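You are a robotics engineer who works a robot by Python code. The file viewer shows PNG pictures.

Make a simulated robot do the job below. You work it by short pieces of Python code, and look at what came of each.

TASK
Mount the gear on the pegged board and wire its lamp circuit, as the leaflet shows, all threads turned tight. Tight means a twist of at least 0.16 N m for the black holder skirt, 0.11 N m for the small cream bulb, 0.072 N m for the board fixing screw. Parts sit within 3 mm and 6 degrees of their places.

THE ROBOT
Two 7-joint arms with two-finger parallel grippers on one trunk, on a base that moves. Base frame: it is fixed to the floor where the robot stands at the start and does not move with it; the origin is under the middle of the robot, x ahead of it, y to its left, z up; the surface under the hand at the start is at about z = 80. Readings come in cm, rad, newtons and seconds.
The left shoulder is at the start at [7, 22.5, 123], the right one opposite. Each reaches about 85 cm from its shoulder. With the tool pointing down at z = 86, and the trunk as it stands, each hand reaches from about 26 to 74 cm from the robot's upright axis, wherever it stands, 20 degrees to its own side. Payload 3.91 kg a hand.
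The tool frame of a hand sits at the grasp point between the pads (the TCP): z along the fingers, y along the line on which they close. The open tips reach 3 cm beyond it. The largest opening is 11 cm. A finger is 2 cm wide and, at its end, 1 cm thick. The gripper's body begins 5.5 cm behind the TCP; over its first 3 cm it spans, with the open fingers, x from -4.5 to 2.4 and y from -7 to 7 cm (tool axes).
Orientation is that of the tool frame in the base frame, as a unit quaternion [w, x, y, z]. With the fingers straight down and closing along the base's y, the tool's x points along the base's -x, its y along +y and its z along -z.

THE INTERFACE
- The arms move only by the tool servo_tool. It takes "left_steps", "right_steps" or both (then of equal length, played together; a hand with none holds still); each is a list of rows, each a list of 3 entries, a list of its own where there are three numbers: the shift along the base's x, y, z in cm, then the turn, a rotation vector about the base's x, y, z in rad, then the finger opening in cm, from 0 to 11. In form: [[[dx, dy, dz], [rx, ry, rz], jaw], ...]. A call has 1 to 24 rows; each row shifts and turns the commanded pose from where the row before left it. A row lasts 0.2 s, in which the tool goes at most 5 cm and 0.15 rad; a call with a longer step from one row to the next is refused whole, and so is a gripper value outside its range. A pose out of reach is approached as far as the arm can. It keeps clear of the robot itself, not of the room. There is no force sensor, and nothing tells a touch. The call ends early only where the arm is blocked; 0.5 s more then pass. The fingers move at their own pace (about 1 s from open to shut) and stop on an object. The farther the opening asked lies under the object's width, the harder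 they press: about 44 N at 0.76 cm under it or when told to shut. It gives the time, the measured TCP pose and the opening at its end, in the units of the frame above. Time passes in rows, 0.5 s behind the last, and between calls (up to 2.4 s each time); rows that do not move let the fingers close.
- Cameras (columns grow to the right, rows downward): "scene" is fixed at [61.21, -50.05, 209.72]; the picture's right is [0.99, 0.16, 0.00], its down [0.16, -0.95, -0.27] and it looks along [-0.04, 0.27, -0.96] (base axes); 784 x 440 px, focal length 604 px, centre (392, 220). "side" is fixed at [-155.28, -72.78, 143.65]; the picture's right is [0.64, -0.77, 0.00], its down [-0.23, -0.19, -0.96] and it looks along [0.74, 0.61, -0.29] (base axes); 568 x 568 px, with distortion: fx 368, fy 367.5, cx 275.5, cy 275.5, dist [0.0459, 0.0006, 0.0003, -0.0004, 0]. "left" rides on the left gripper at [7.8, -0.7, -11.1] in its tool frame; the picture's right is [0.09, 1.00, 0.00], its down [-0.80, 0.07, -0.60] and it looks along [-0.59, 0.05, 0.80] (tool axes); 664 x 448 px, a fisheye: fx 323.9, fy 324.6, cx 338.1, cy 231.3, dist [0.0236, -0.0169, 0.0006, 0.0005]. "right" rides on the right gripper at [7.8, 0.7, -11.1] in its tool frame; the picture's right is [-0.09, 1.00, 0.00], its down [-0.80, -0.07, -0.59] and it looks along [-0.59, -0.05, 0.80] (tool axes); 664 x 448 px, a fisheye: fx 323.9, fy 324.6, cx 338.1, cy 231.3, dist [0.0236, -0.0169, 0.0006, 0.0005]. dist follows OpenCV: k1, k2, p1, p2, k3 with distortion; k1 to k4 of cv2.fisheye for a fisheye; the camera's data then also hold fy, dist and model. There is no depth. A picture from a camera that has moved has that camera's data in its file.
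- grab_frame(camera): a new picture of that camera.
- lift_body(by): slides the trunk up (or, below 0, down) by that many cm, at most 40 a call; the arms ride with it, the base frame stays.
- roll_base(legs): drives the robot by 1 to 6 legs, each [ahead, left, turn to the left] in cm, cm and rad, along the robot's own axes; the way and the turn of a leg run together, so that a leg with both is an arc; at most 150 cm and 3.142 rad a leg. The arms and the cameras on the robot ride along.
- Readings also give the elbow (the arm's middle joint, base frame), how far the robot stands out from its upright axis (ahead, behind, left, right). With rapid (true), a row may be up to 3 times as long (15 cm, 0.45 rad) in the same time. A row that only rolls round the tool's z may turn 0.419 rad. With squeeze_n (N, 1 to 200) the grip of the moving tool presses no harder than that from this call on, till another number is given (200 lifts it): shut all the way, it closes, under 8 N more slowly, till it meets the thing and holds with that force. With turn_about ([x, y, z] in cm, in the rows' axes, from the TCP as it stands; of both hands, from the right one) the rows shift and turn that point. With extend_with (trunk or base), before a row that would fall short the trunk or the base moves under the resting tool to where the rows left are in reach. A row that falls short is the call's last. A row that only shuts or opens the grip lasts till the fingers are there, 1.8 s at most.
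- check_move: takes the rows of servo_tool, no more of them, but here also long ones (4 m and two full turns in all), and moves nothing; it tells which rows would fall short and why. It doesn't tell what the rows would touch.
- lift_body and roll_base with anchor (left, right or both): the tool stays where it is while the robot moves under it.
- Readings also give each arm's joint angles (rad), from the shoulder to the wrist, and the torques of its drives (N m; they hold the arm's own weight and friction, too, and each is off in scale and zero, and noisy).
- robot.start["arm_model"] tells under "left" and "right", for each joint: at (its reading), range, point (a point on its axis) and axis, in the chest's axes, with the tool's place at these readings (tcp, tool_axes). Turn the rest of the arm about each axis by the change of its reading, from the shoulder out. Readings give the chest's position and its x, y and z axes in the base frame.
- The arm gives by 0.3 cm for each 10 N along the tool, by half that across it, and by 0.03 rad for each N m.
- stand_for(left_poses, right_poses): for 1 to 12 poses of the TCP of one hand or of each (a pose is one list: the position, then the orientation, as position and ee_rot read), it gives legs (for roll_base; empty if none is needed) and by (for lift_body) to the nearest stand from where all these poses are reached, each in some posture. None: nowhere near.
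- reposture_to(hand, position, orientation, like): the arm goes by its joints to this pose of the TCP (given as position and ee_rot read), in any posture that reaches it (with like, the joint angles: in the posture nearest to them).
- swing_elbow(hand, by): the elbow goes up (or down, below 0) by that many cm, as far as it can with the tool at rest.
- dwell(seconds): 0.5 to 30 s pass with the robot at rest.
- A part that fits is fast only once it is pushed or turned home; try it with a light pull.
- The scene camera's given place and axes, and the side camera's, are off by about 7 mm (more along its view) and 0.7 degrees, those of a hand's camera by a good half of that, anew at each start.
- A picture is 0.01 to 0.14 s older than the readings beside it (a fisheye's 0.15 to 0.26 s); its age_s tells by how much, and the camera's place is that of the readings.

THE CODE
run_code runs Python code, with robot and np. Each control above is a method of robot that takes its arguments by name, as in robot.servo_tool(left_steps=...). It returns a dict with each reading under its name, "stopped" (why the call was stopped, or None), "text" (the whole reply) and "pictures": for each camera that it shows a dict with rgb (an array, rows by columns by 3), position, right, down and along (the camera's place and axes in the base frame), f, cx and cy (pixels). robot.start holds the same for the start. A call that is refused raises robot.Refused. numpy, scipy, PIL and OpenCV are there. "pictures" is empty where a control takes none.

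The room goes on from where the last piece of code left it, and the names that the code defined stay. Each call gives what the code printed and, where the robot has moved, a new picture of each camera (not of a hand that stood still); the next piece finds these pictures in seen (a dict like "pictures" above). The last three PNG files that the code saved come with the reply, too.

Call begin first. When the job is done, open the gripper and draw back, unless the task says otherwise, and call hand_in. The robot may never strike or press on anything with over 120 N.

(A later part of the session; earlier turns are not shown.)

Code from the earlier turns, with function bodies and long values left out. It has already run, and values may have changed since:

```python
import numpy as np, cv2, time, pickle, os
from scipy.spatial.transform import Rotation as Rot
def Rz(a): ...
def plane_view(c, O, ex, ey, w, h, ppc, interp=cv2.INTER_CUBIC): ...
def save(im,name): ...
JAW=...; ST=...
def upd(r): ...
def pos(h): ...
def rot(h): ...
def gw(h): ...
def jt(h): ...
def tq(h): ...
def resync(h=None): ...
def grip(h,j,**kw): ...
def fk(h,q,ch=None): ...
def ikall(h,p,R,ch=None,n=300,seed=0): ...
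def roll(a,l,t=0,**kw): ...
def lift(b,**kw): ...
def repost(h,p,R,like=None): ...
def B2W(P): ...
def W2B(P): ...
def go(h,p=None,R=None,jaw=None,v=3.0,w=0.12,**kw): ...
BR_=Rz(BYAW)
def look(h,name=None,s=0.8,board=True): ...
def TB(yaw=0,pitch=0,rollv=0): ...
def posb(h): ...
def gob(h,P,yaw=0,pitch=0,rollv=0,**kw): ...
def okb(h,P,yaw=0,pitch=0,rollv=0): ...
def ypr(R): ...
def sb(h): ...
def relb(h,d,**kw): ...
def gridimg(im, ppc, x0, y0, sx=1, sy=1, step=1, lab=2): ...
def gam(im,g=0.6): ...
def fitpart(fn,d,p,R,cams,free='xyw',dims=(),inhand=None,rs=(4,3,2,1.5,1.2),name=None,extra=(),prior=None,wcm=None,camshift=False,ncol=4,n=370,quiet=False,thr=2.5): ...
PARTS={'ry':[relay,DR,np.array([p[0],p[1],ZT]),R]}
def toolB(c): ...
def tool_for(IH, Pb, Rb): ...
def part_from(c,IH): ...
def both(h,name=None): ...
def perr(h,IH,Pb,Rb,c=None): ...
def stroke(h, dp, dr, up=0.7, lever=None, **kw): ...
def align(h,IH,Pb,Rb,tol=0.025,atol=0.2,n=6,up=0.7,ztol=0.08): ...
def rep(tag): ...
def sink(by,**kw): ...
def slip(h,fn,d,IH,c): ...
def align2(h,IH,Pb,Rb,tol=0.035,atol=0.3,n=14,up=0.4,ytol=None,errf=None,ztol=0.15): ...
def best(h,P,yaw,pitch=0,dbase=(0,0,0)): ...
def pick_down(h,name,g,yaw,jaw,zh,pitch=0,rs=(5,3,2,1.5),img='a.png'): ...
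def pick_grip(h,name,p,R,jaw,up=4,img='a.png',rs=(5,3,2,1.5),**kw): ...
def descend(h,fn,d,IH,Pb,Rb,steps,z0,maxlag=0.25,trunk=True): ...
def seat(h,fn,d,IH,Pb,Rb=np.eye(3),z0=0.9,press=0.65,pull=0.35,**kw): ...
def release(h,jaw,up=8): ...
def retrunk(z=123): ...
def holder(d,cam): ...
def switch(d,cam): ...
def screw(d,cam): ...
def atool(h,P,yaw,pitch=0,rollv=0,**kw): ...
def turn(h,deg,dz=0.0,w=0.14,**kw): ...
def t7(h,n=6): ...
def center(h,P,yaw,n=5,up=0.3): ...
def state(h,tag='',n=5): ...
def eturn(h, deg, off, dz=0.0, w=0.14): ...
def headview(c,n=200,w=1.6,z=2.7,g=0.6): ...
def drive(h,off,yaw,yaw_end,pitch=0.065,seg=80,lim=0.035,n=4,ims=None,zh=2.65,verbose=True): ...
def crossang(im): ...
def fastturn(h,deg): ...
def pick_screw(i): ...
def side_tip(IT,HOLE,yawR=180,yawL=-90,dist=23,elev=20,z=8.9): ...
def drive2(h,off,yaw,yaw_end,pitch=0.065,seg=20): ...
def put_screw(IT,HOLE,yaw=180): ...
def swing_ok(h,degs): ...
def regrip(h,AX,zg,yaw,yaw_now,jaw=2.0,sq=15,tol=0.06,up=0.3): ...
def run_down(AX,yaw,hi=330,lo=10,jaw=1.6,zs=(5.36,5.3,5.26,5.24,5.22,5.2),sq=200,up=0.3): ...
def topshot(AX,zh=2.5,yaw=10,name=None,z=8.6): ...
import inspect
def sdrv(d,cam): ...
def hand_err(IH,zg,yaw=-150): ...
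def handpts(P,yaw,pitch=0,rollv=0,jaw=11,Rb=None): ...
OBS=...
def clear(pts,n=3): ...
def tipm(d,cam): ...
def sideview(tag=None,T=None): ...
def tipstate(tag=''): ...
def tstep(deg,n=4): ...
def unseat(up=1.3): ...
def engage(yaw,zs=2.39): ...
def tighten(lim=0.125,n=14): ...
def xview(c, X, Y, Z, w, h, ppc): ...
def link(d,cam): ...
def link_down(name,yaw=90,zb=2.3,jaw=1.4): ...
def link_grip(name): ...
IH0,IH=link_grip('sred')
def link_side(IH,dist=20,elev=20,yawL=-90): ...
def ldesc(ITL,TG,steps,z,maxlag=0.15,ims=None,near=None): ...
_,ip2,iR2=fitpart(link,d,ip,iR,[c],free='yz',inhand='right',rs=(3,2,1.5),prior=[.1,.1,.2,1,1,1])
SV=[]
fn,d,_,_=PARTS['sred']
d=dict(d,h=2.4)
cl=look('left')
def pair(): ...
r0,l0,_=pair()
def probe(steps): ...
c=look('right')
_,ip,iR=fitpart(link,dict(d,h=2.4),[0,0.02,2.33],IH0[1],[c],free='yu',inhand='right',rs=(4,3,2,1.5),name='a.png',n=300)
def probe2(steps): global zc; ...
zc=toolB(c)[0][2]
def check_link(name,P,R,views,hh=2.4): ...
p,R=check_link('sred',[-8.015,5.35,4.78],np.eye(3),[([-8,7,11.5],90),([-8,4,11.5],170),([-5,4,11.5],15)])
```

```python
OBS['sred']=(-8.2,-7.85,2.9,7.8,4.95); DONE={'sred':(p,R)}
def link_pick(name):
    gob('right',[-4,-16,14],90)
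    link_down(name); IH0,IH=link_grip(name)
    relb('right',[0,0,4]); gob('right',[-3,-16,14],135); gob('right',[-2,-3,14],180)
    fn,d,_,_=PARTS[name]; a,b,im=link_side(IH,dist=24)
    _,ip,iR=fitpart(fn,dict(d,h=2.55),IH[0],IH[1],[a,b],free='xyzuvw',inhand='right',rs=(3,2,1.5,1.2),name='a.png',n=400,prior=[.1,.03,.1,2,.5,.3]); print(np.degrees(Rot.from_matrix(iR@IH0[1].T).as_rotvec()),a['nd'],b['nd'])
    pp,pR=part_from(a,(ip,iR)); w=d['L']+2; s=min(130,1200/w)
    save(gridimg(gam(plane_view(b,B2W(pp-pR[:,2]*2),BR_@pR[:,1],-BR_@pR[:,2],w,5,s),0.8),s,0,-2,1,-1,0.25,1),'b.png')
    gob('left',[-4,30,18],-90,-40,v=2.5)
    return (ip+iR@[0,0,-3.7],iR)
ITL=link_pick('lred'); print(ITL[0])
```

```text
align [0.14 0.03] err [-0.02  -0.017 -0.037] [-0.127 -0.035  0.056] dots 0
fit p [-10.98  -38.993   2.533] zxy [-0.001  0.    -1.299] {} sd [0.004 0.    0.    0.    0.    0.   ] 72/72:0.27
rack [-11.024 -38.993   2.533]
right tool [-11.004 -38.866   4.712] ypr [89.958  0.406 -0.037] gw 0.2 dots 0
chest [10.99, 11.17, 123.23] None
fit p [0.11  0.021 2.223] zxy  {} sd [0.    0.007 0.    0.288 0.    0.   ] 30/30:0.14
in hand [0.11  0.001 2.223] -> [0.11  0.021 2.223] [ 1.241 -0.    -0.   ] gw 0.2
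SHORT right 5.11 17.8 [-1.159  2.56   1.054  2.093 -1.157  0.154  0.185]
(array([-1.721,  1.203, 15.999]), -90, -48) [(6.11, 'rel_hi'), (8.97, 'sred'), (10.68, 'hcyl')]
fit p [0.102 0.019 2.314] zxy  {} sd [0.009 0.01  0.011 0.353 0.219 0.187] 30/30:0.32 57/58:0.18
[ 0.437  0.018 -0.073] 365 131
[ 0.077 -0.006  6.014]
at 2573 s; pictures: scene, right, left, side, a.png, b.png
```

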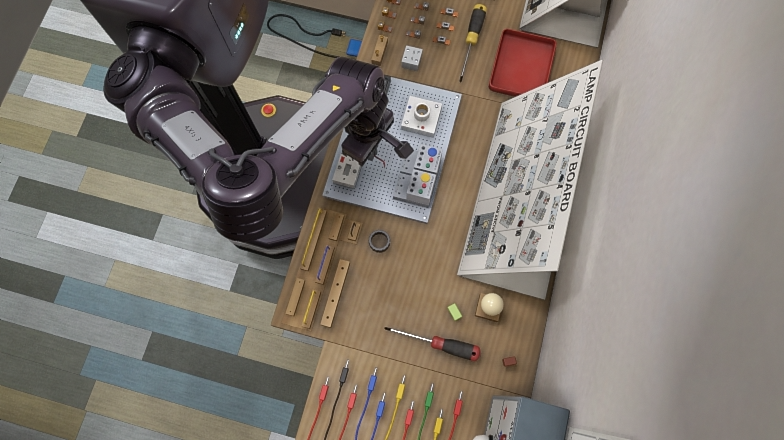

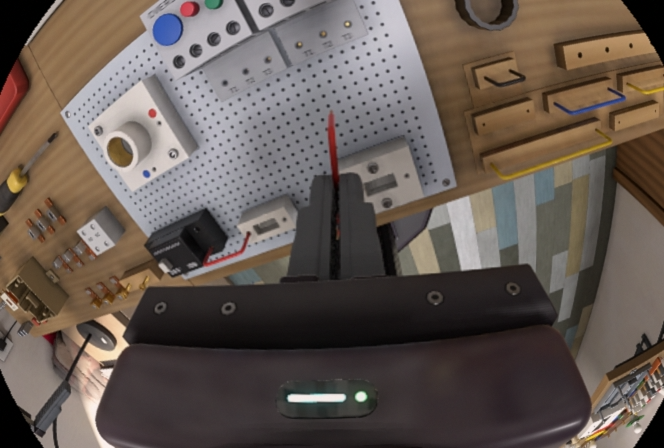

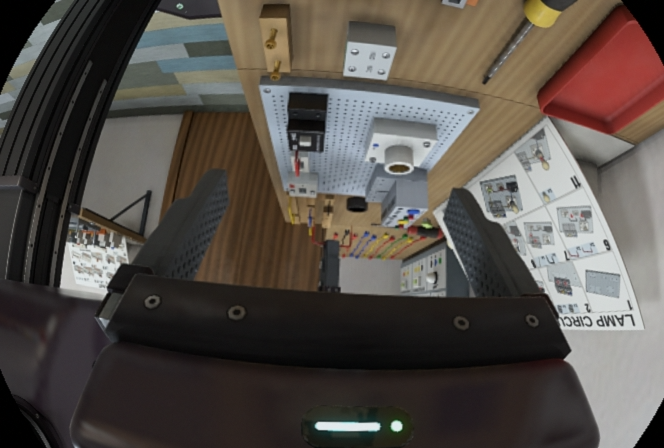

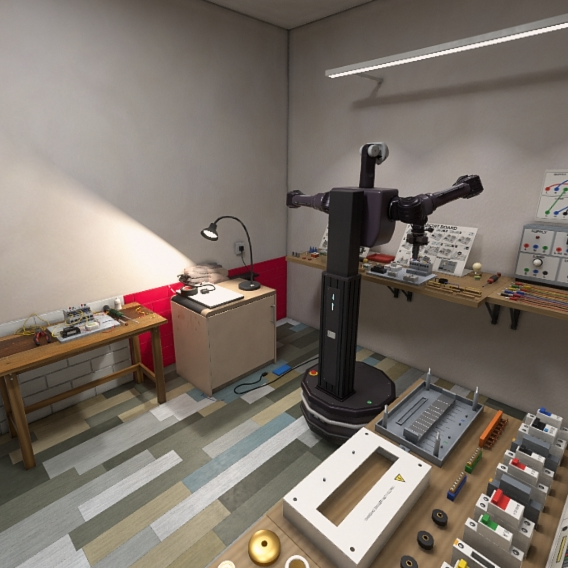

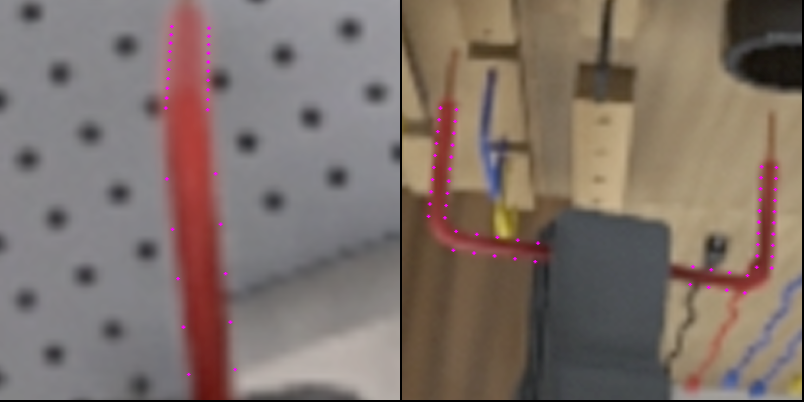

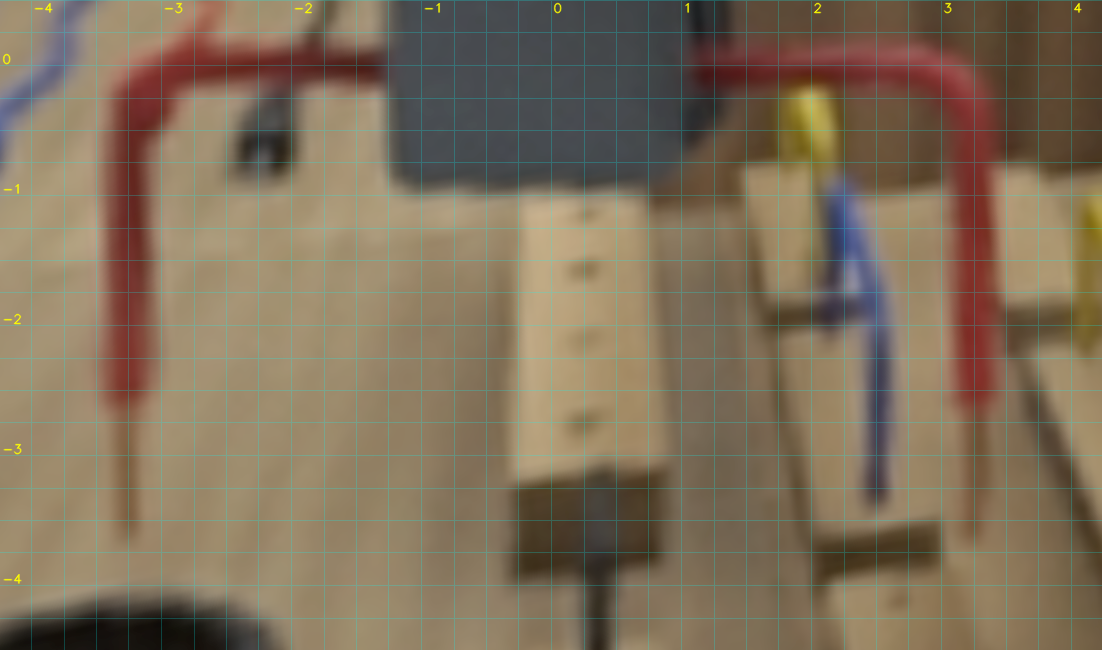

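```python
sb('right'); print(W2B(ST['right_elbow']))
for P,yw in (([-4,-18,16],135),([-8,-28,17],110),([-11,-38,17],90)):
    gob('right',P,yw); sb('right'); print(W2B(ST['right_elbow']))
print([(np.round(q,2),m,np.round(W2B(e))) for q,m,e in ikall('right',pos('right'),rot('right'))[:8]])
```

```text
right B [-2.679 -8.052 13.795] yaw,pitch,roll [162.18    0.201  -0.16 ] gw 0.2 q [-1.15   2.557  1.058  2.096 -1.162  0.164  0.187] t 2573.4
[-11.295 -34.031  51.025]
right B [ -3.615 -18.048  15.925] yaw,pitch,roll [135.257  -0.153  -0.054] gw 0.2 q [-0.88   2.276  0.792  2.208 -1.143  0.22   0.419] t 2575.1
[-19.159 -40.36   53.375]
right B [ -8.5   -28.082  16.995] yaw,pitch,roll [109.889  -0.361   0.283] gw 0.2 q [-0.428  1.904  0.37   2.306 -1.307  0.176  0.529] t 2576.9
[-29.452 -46.445  50.375]
right B [-10.625 -38.053  17.095] yaw,pitch,roll [90.081  0.247  0.068] gw 0.2 q [ 0.26   1.998 -0.449  2.211 -1.19   0.229  0.518] t 2578.3
[-36.837 -45.944  53.265]
[(array([ 0.2 ,  2.02, -0.42,  2.2 , -1.15,  0.24,  0.52]), 0.31, array([-36., -45.,  54.])), (array([ 2.42, -0.1 ,  2.25,  2.24,  0.65,  0.38,  1.11]), 0.27, array([-15., -17.,  63.])), (array([ 1.93, -0.33,  1.83,  2.19,  1.26,  0.2 ,  1.29]), 0.07, array([ -8., -10.,  51.])), (array([-0.13,  2.52, -0.47,  2.25, -0.52,  0.4 ,  0.71]), 0.05, array([-31., -36.,  65.])), (array([ 2.83,  0.33,  2.56,  2.26, -0.1 ,  0.44,  0.86]), 0.01, array([-25., -29.,  68.]))]
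at 2578 s; pictures: scene, right, side
```

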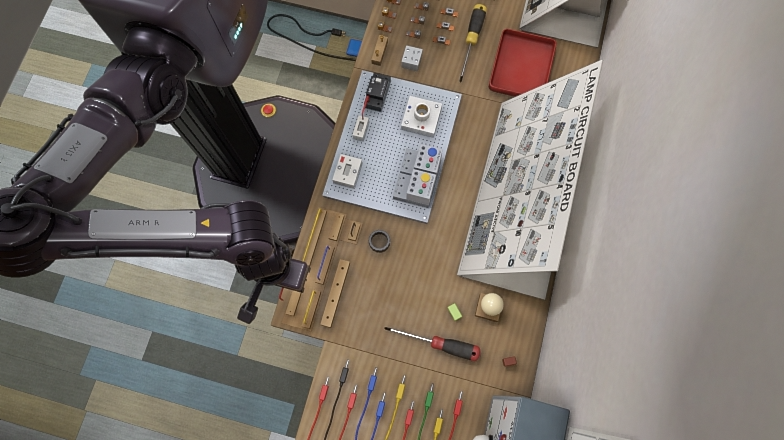

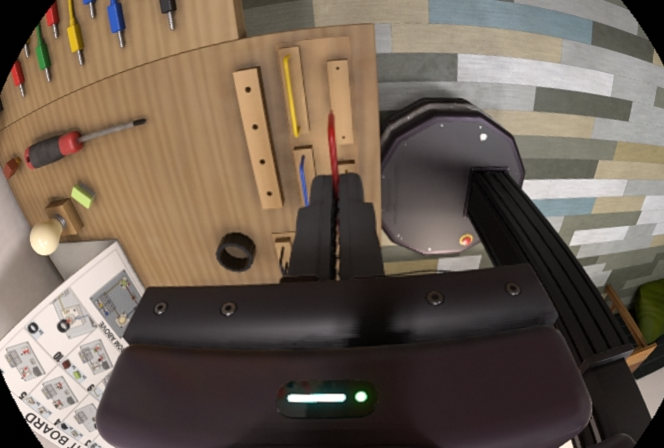

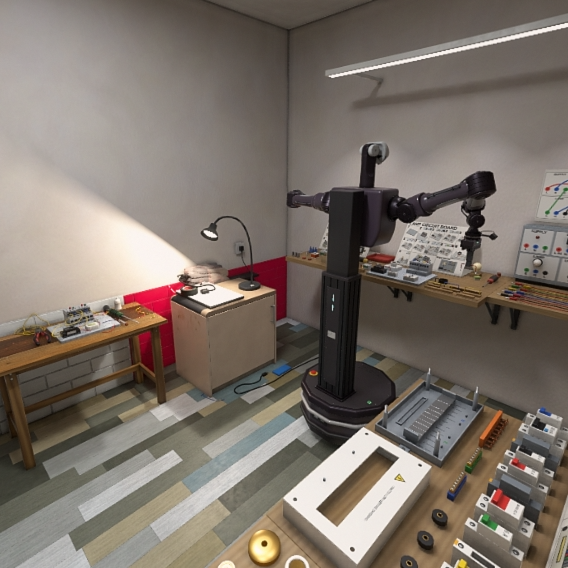

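```python
def simpath(h,q0,q1,n=9):
    out=[]
    for t in np.linspace(0,1,n):
        P,T,pts,axs=fk(h,q0+(q1-q0)*t); out.append(np.r_[W2B(P),W2B(pts[3]),np.degrees(np.arccos(-T[2,2]))])
    return np.round(out)
q0=jt('right')
for P in ([-4,-30,20],[0,-28,20],[-2,-20,20]):
    S=[o for o in ikall('right',B2W(P),TB(90),n=400) if o[0][1]<1.55 and o[0][2]<0 and o[0][0]>0.5]
    for q,m,e in S[:1]: print(P,np.round(q,2),m); print(simpath('right',q0,q))
```

```text
[-4, -30, 20] [ 2.47  1.24 -2.43  2.11 -1.45  0.23  0.75] 0.02
code162:4: RuntimeWarning: invalid value encountered in arccos
  P,T,pts,axs=fk(h,q0+(q1-q0)*t); out.append(np.r_[W2B(P),W2B(pts[3]),np.degrees(np.arccos(-T[2,2]))])
[[-11. -38.  17. -37. -46.  53.  nan]
 [-11. -37.  16. -39. -47.  50.   6.]
 [-11. -34.  15. -39. -48.  46.  12.]
 [ -9. -31.  14. -38. -48.  43.  16.]
 [ -8. -29.  14. -35. -48.  42.  18.]
 [ -7. -27.  15. -32. -48.  42.  18.]
 [ -6. -26.  16. -30. -48.  43.  14.]
 [ -5. -27.  18. -28. -47.  46.   8.]
 [ -4. -30.  20. -28. -46.  49.  nan]]
[0, -28, 20] [ 2.37  1.06 -2.39  1.99 -1.34  0.29  0.8 ] 0.13
[[-11. -38.  17. -37. -46.  53.  nan]
 [-11. -36.  16. -38. -47.  49.   8.]
 [ -9. -33.  14. -38. -48.  45.  15.]
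 [ -8. -30.  14. -36. -48.  43.  20.]
 [ -6. -26.  14. -33. -48.  41.  22.]
 [ -5. -24.  14. -29. -47.  42.  21.]
 [ -3. -23.  15. -26. -47.  44.  17.]
 [ -1. -25.  17. -24. -45.  47.   9.]
 [ -0. -28.  20. -24. -44.  52.  nan]]
[-2, -20, 20] [ 2.32  0.91 -2.29  2.14 -1.26  0.31  1.1 ] 0.21
[[-11. -38.  17. -37. -46.  53.  nan]
 [-10. -35.  16. -38. -47.  49.   9.]
 [ -9. -30.  14. -37. -48.  45.  17.]
 [ -7. -25.  14. -34. -48.  42.  23.]
 [ -6. -21.  15. -30. -48.  41.  26.]
 [ -5. -17.  16. -26. -47.  41.  25.]
 [ -4. -16.  17. -23. -45.  44.  19.]
 [ -3. -17.  18. -21. -43.  49.  11.]
 [ -2. -20.  20. -20. -41.  54.  nan]]
at 2578 s; pictures: none, as the robot has not moved
```

```python
relb('right',[0,0,3])
repost('right',B2W([-2,-20,22]),TB(90),like=[2.32,0.91,-2.29,2.14,-1.26,0.31,1.1]); sb('right')
roll(-5,-2); retrunk(); sb('right'); sb('left')
c=look('right'); fn,d,_,_=PARTS['lred']; ip=ITL[0]+ITL[1]@[0,0,3.7]
_,ip2,iR2=fitpart(fn,dict(d,h=2.5),ip,ITL[1],[c],free='yu',inhand='right',rs=(3,2,1.5),name='a.png',n=300); print(ip,np.degrees(Rot.from_matrix(iR2@ITL[1].T).as_rotvec()))
```

```text
Traceback (most recent call last):
  File "code163", line 2, in <module>
    repost('right',B2W([-2,-20,22]),TB(90),like=[2.32,0.91,-2.29,2.14,-1.26,0.31,1.1]); sb('right')
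    ~~~~~~^^^^^^^^^^^^^^^^^^^^^^^^^^^^^^^^^^^^^^^^^^^^^^^^^^^^^^^^^^^^^^^^^^^^^^^^^^^^
Refused: it found no way there; nothing moved
at 2579 s; pictures: scene, right, side
```

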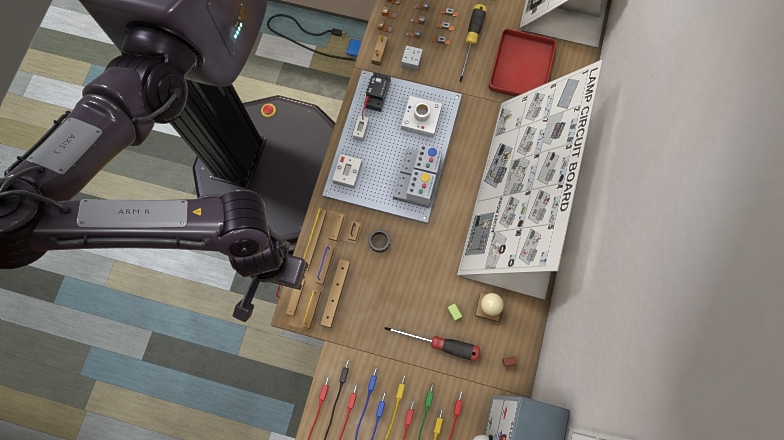

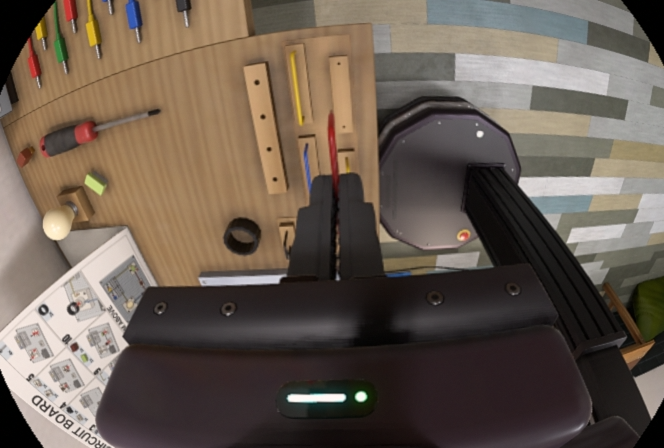

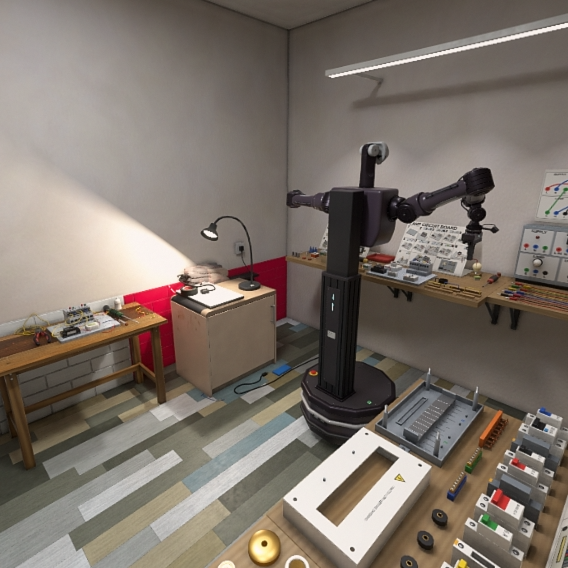

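```python
sb('right'); lift(22)
for P in ([-9,-34,36],[-9,-33,29],[-9,-32,23],[-8,-31,18]):
    if not okb('right',P,90): break
    gob('right',P,90,v=2); print(np.round(posb('right')),np.round(jt('right'),2),np.round(W2B(ST['right_elbow'])),ST['chest position'][2])
```

```text
right B [-10.583 -38.079  20.095] yaw,pitch,roll [90.328  0.239 -0.093] gw 0.2 q [ 0.302  2.044 -0.4    2.215 -1.241  0.312  0.517] t 2579.1
chest [11.06, 11.14, 144.55] None
[ -9. -34.  36.] [-0.06  1.92 -0.16  2.23 -1.18  0.15  0.66] [-33. -47.  73.] 144.52
[ -9. -33.  29.] [-0.51  1.88  0.06  2.17 -1.03 -0.04  0.67] [-29. -47.  70.] 144.53
[ -9. -32.  23.] [-0.9   1.97  0.21  2.08 -0.81 -0.1   0.68] [-25. -46.  69.] 144.53
[ -8. -31.  18.] [-1.15  2.15  0.27  1.97 -0.61 -0.1   0.75] [-20. -43.  68.] 144.36
at 2587 s; pictures: scene, right, left, side
```

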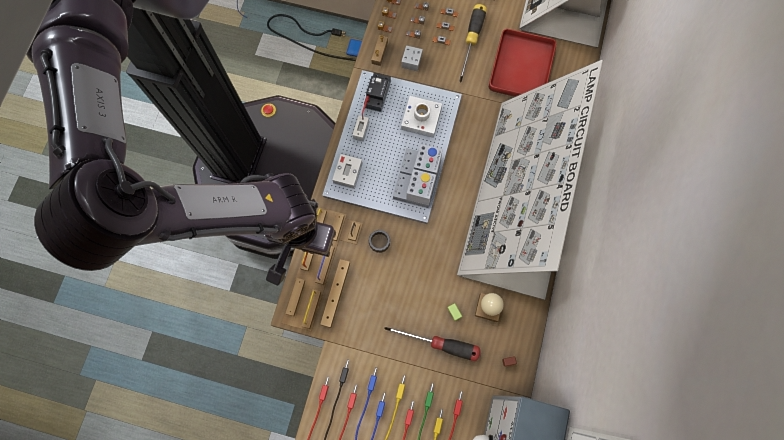

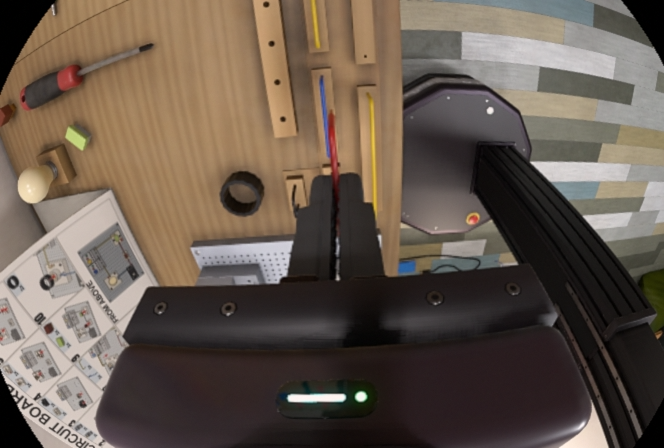

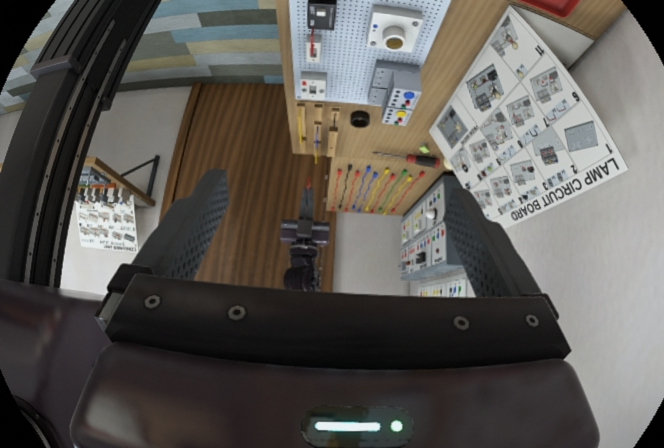

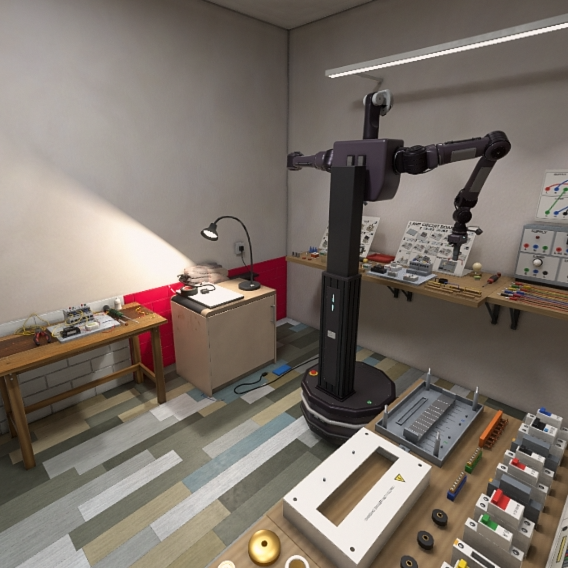

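```python
gob('right',[-10,-36,24],90,v=2); gob('right',[-15,-40,24],90,v=2); print(np.round(jt('right'),2),np.round(W2B(ST['right_elbow'])))
for i in range(3):
    r=upd(robot.swing_elbow(hand='right',by=-6)); resync('right'); print(r['stopped'],np.round(jt('right'),2),np.round(W2B(ST['right_elbow'])),np.round(posb('right'),1))
    if jt('right')[1]<1.35: break
```

```text
[-0.3   2.02 -0.57  2.11 -0.6  -0.    0.46] [-30. -46.  74.]
None [ 0.23  1.82 -0.9   2.08 -0.88 -0.08  0.33] [-36. -48.  69.] [-14.9 -40.3  24. ]
None [ 1.32  1.76 -1.82  2.06 -1.1  -0.18  0.24] [-40. -48.  63.] [-14.9 -40.1  24. ]
None [ 2.12  1.9  -2.45  2.03 -1.32 -0.3   0.16] [-42. -47.  58.] [-15.  -40.2  23.9]
at 2596 s; pictures: scene, right, side
```

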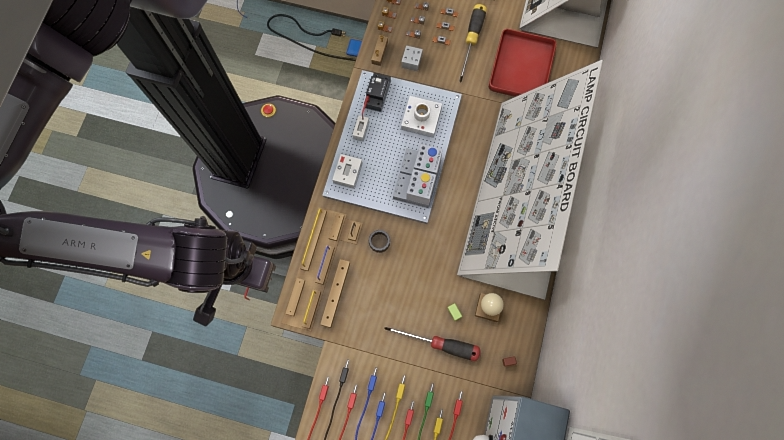

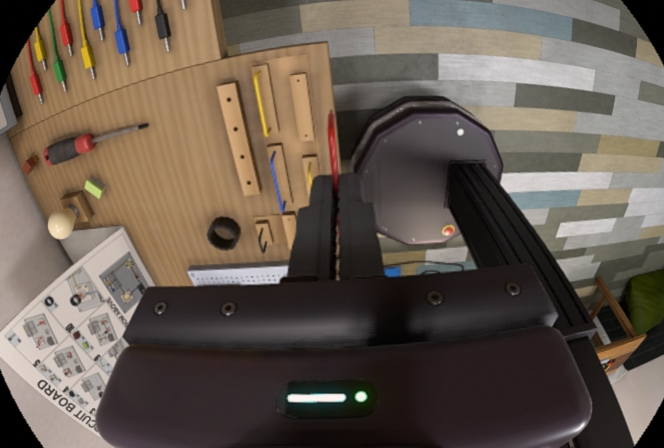

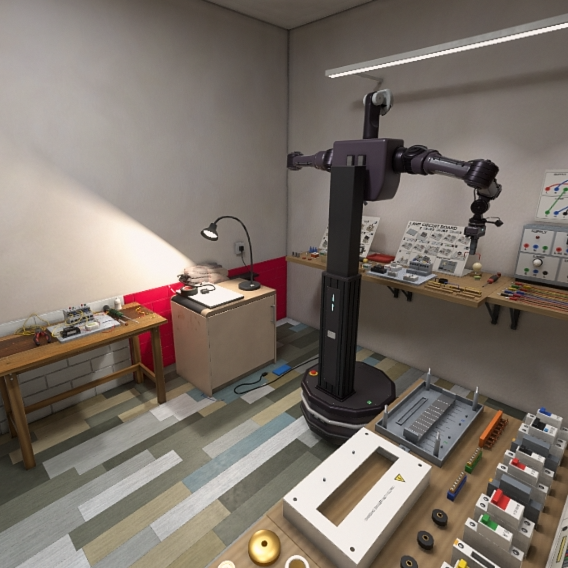

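```python
for P in ([-10,-39,25],[-5,-37,26],[0,-33,26],[0,-25,24]):
    if not okb('right',P,90): break
    gob('right',P,90,v=1.5); print(np.round(posb('right')),np.round(jt('right'),2),np.round(W2B(ST['right_elbow'])))
```

```text
[-10. -39.  25.] [ 2.02  1.62 -2.42  1.97 -1.2  -0.18  0.31] [-35. -48.  61.]
[ -5. -37.  26.] [ 1.85  1.42 -2.24  1.9  -1.18 -0.08  0.43] [-30. -48.  63.]
[  0. -33.  26.] [ 1.75  1.19 -2.16  1.8  -1.14 -0.03  0.57] [-23. -46.  64.]
[ -0. -25.  24.] [ 1.65  1.03 -2.1   1.86 -1.11 -0.09  0.79] [-18. -43.  63.]
at 2604 s; pictures: scene, right, side
```

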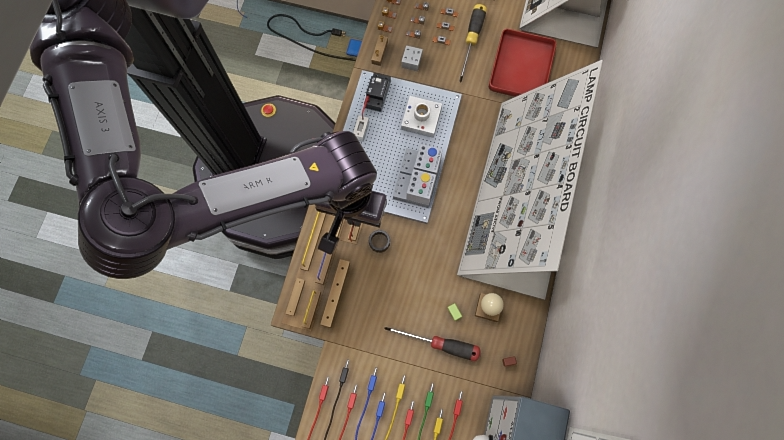

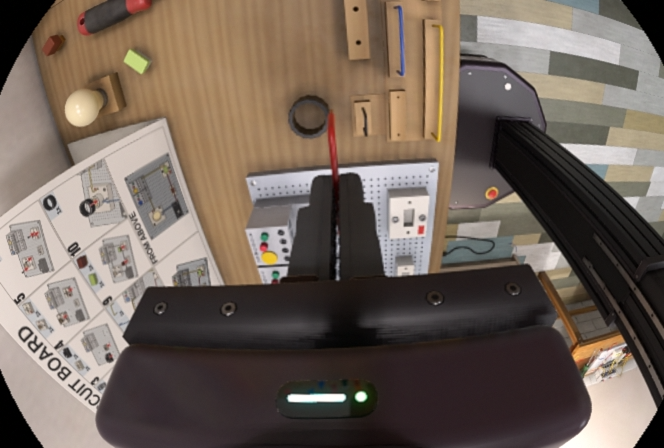

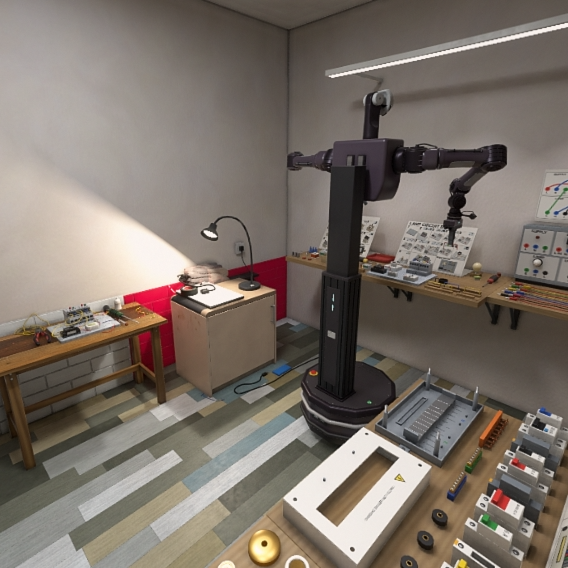

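```python
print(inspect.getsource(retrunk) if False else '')
_rt=retrunk
def retrunk(z=134): return _rt(z)
gob('right',[2,-20,26],90); lift(134-ST['chest position'][2]); roll(-4,-1); gob('left',[-4,30,19],-90,-40); sb('right')
def link_place(name,ITL,TG,yawp,yawt,via=14,ztop=2.5):
    # yawp: yaw of the part, yawt: about the tool's yaw
    RT=Rz(yawp); TG=np.array([TG[0],TG[1],0.])
    gob('right',[TG[0],TG[1],via],yawt)
    tp,tR=tool_for(ITL,TG+[0,0,3.3],RT); print('tool',tp,ypr(tR),clear(handpts(tp-[0,0,2.3],0,jaw=1.3,Rb=BR_.T@tR)))
    if abs((ypr(tR)[0]-yawt+180)%360-180)>5: print('wrong yaw'); return None
    go('right',B2W(tp),tR,v=1.5)
    L=PARTS[name][1]['L']
    z,c=align2('right',ITL,TG+[0,0,ztop],RT,tol=0.035,n=30,atol=0.6,ytol=min(0.6,max(0.2,2.0/L)))
    z,c=ldesc(ITL,TG,[z-2.15,0.3,0.3,0.25,0.12,0.1,0.1],z,maxlag=0.16)
    return z,c
TG=np.array([-8.0,-3.95,0]); z,c=link_place('lred',ITL,TG,0,90)
```

```text
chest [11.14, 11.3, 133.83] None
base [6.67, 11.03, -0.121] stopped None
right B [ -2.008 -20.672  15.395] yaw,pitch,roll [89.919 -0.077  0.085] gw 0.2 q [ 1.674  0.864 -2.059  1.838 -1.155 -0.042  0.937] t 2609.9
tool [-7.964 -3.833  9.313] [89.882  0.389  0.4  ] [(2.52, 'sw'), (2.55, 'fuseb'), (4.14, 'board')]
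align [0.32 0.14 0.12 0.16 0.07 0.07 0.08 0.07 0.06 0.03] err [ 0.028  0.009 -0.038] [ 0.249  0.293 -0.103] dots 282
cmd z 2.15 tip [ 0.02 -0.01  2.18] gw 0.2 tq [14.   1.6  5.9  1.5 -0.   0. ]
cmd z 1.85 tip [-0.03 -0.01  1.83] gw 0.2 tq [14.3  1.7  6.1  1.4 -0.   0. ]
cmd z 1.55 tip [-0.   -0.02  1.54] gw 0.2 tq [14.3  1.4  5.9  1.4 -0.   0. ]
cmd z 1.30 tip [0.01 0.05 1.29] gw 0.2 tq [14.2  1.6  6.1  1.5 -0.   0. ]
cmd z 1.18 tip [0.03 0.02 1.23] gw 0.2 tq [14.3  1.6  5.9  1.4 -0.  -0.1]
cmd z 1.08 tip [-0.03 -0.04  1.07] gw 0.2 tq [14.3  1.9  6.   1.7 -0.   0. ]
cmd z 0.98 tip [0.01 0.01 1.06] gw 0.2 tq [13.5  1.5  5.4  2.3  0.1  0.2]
at 2643 s; pictures: scene, right, left, side
```

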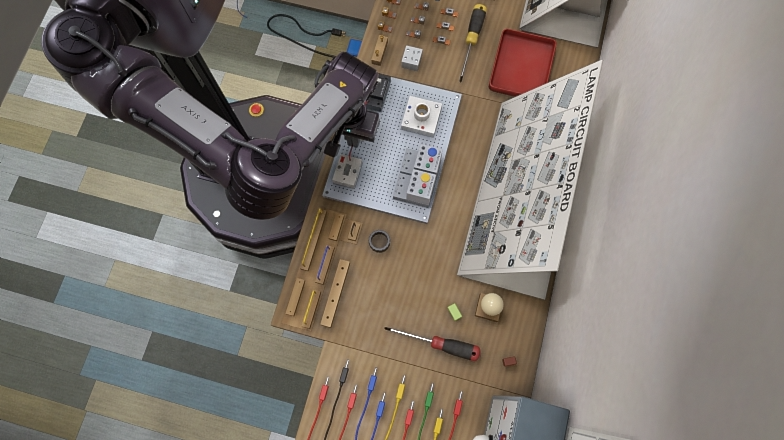

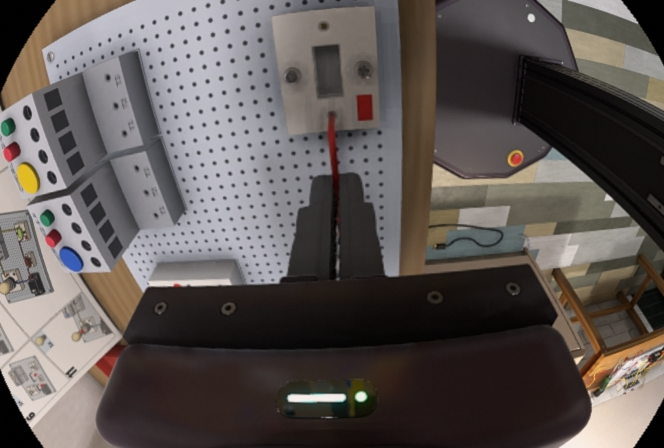

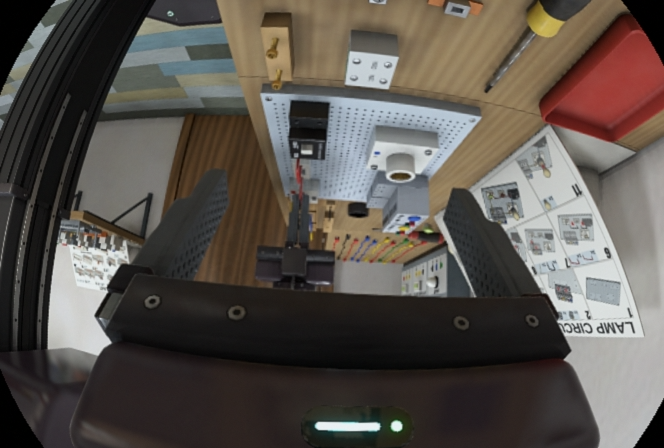

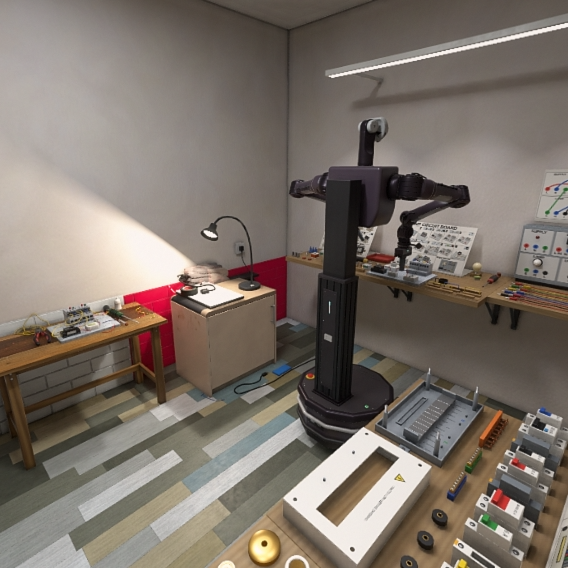

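```python
def link_finish(name,ITL,TG,z,jaw=1.4):
    c=look('right',s=0); zh=part_from(c,ITL)[0][2]
    z,c=ldesc(ITL,TG,[z-(zh-0.33),-0.28,-0.12,0.09],z,maxlag=9)
    grip('right',jaw); relb('right',[0,0,3.5],v=1); retrunk()
link_finish('lred',ITL,TG,z); grip('right',4)
DONE['lred']=check_link('lred',[TG[0],TG[1],4.78],np.eye(3),[([-8,-1.5,11.5],90),([-8,-4,11.5],170),([-5,-4,11.5],15)])
OBS['lred']=(-8.2,-7.85,-7.4,-0.5,4.95)
```

```text
cmd z 0.73 tip [0.01 0.01 1.06] gw 0.2 tq [11.6  1.8  4.1  0.9  0.4 -0. ]
cmd z 1.01 tip [0.01 0.01 1.06] gw 0.2 tq [14.   2.1  5.5  1.  -0.1 -0.1]
cmd z 1.13 tip [0.   0.01 1.06] gw 0.2 tq [15.4  2.3  6.2  1.1 -0.4 -0.2]
cmd z 1.04 tip [0.   0.01 1.06] gw 0.2 tq [14.7  2.8  5.5  0.7 -0.2 -0.3]
chest [7.13, 10.78, 134.18] None
fit p [-7.993 -3.952  4.796] zxy [-0.066 -0.491 -0.525] {} sd [0.004 0.01  0.015 0.351 0.307 0.078] 67/72:0.26 69/70:0.30 66/72:0.16
at 2663 s; pictures: scene, right, left, side, a.png
```

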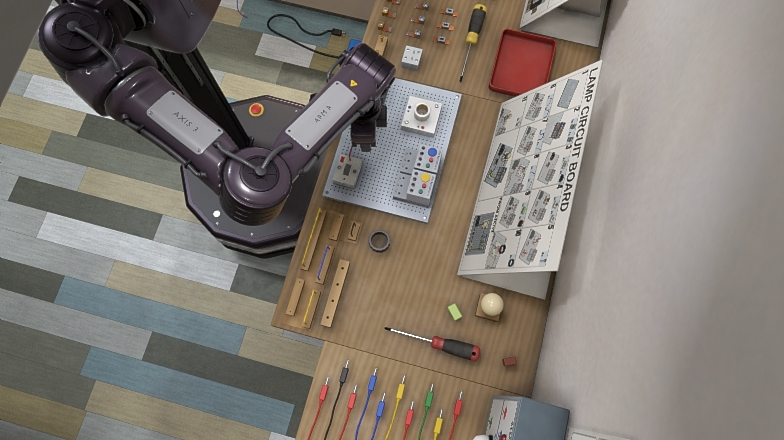

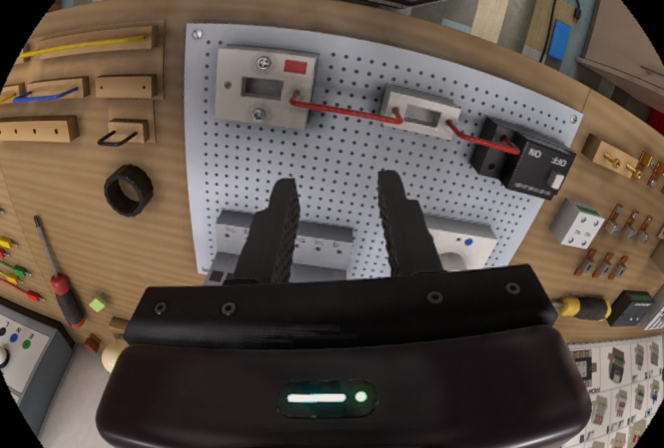

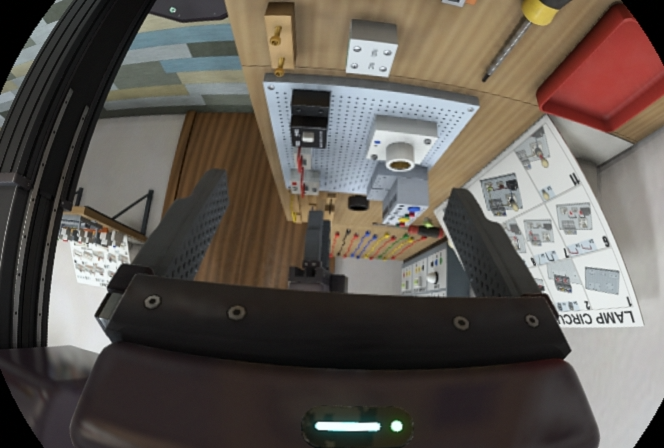

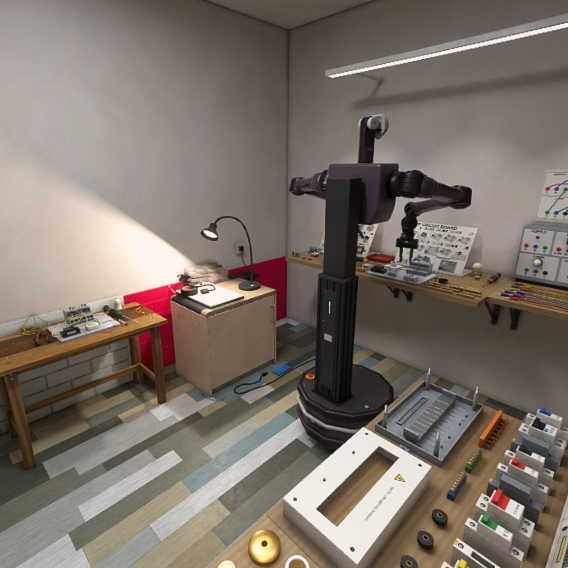

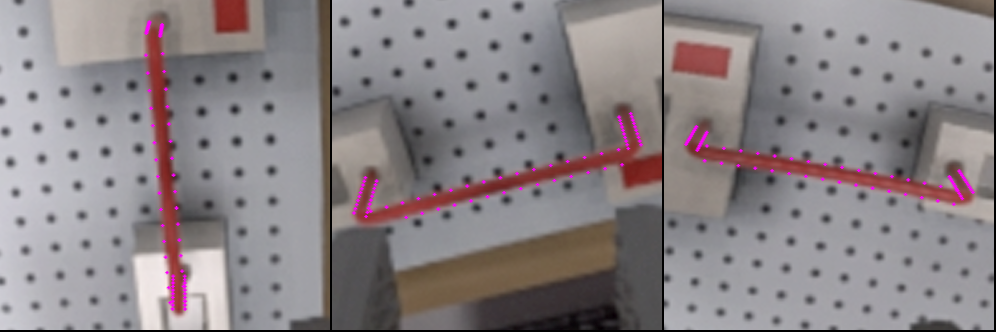

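```python
ITL=link_pick('black'); print(ITL[0]); sb('right')
```

```text
align [0.18 0.08 0.19 0.18 0.14 0.05 0.07 0.11 0.12 0.02] err [ 0.     0.024 -0.053] [-0.12   0.097 -0.005] dots 15
fit p [ -3.073 -21.994   2.484] zxy [-0.072 -0.    -1.363] {} sd [0.004 0.    0.    0.    0.    0.   ] 72/72:0.27
rack [ -3.068 -21.994   2.484]
right tool [ -2.972 -21.988   4.88 ] ypr [90.002 -0.117 -0.052] gw 0.2 dots 16
chest [7.12, 10.62, 134.29] None
fit p [0.011 0.015 2.39 ] zxy  {} sd [0.    0.017 0.    0.584 0.    0.   ] 20/20:0.13
in hand [0.011 0.002 2.39 ] -> [0.011 0.015 2.39 ] [-0.587 -0.     0.   ] gw 0.2
(array([-1.288,  6.385, 15.798]), -90, -48) [(8.2, 'sred'), (8.4, 'rel_hi'), (8.64, 'hcyl')]
fit p [-0.013  0.01   2.391] zxy  {} sd [0.011 0.013 0.075 0.427 0.32  0.222] 19/20:0.12 34/34:0.19
[-0.651 -0.133 -0.01 ] 365 157
[-0.014  0.055  6.091]
right B [-2.168 -3.03  13.815] yaw,pitch,roll [179.893  -0.019  -0.343] gw 0.2 q [ 1.667  0.307 -2.11   1.695 -1.047  0.03  -0.209] t 2707.9
at 2708 s; pictures: scene, right, left, side, a.png, b.png
```

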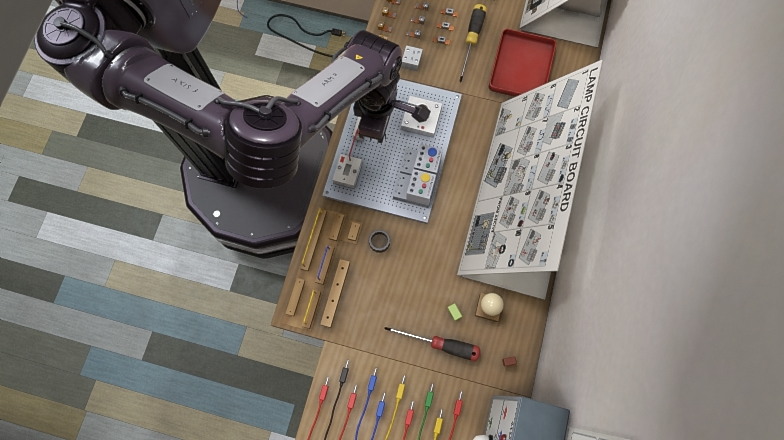

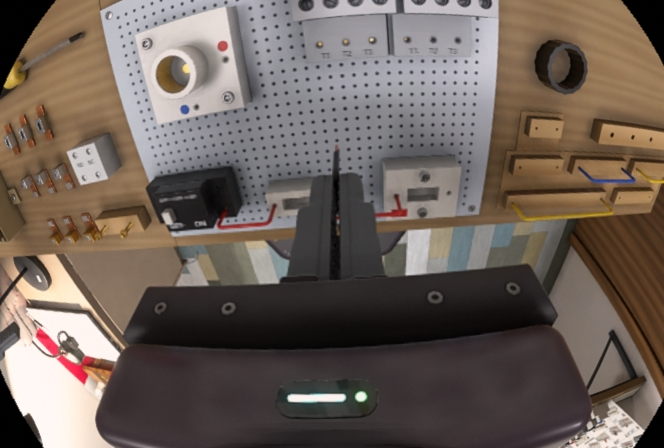

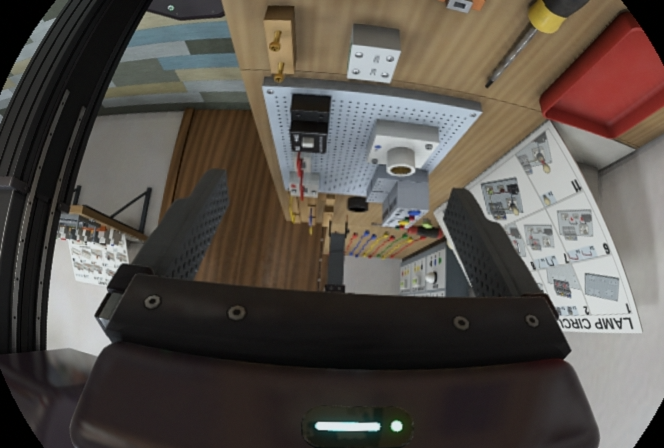

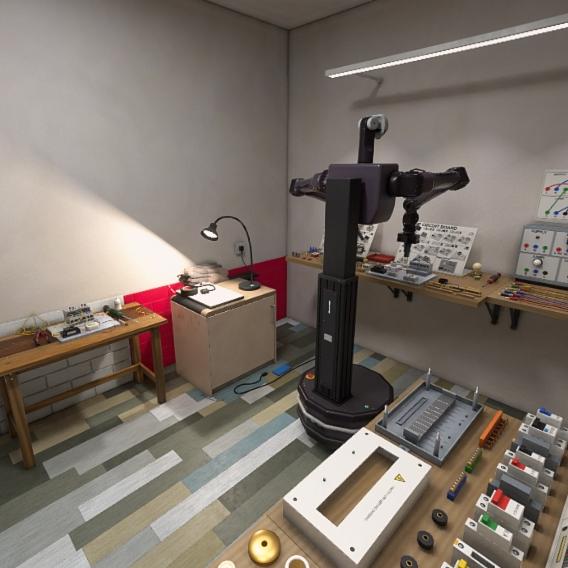

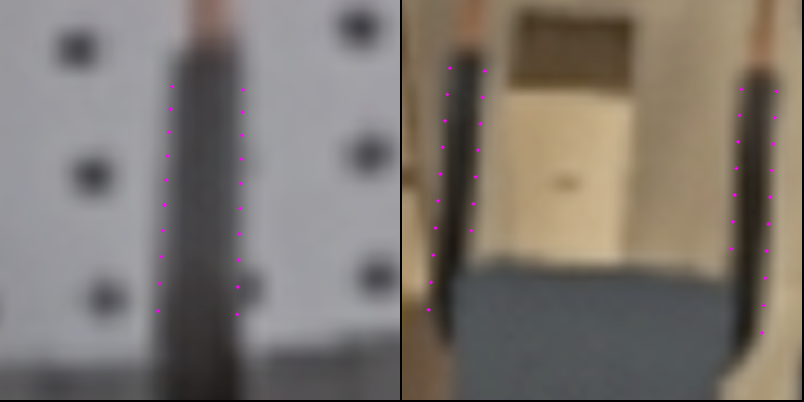

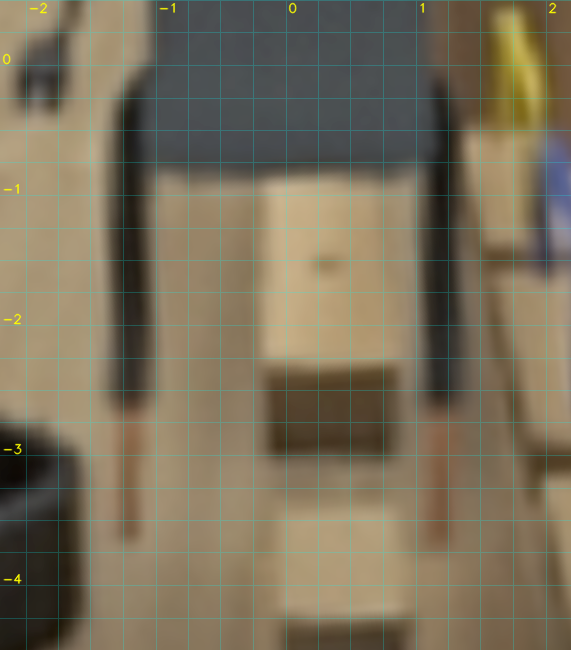

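```python
gob('right',[0,-6,14.5],90)
TG=np.array([4.478,-6.995,0]); z,c=link_place('black',ITL,TG,0,90,via=14.5)
```

```text
tool [ 4.459 -7.007  9.391] [89.991  0.016 -0.703] [(-0.31, 'rel_hi'), (2.1, 'rel_lo'), (4.22, 'board')]
align [0.11 0.09 0.18 0.09 0.08 0.12 0.02] err [ 0.015  0.02  -0.038] [-0.147 -0.124 -0.046] dots 261
cmd z 2.15 tip [-0.01  0.01  2.19] gw 0.2 tq [17.3  1.6  6.   0.2 -0.  -0. ]
cmd z 1.85 tip [-0.03  0.05  1.86] gw 0.2 tq [17.3  1.8  6.1  0.1 -0.  -0. ]
cmd z 1.55 tip [0.01 0.02 1.6 ] gw 0.2 tq [17.1  1.7  6.1  0.1 -0.  -0. ]
cmd z 1.30 tip [-0.   -0.01  1.33] gw 0.2 tq [17.5  2.   6.1 -0.2  0.   0. ]
cmd z 1.18 tip [0.02 0.01 1.11] gw 0.2 tq [18.8  1.9  6.5 -0.2  0.  -0.1]
cmd z 1.08 tip [0.02 0.01 1.11] gw 0.2 tq [17.3  1.3  6.3  1.  -0.   0.4]
cmd z 0.98 tip [0.02 0.01 1.11] gw 0.2 tq [15.5  2.6  4.9  0.6 -0.5  0.3]
at 2736 s; pictures: scene, right, left, side
```

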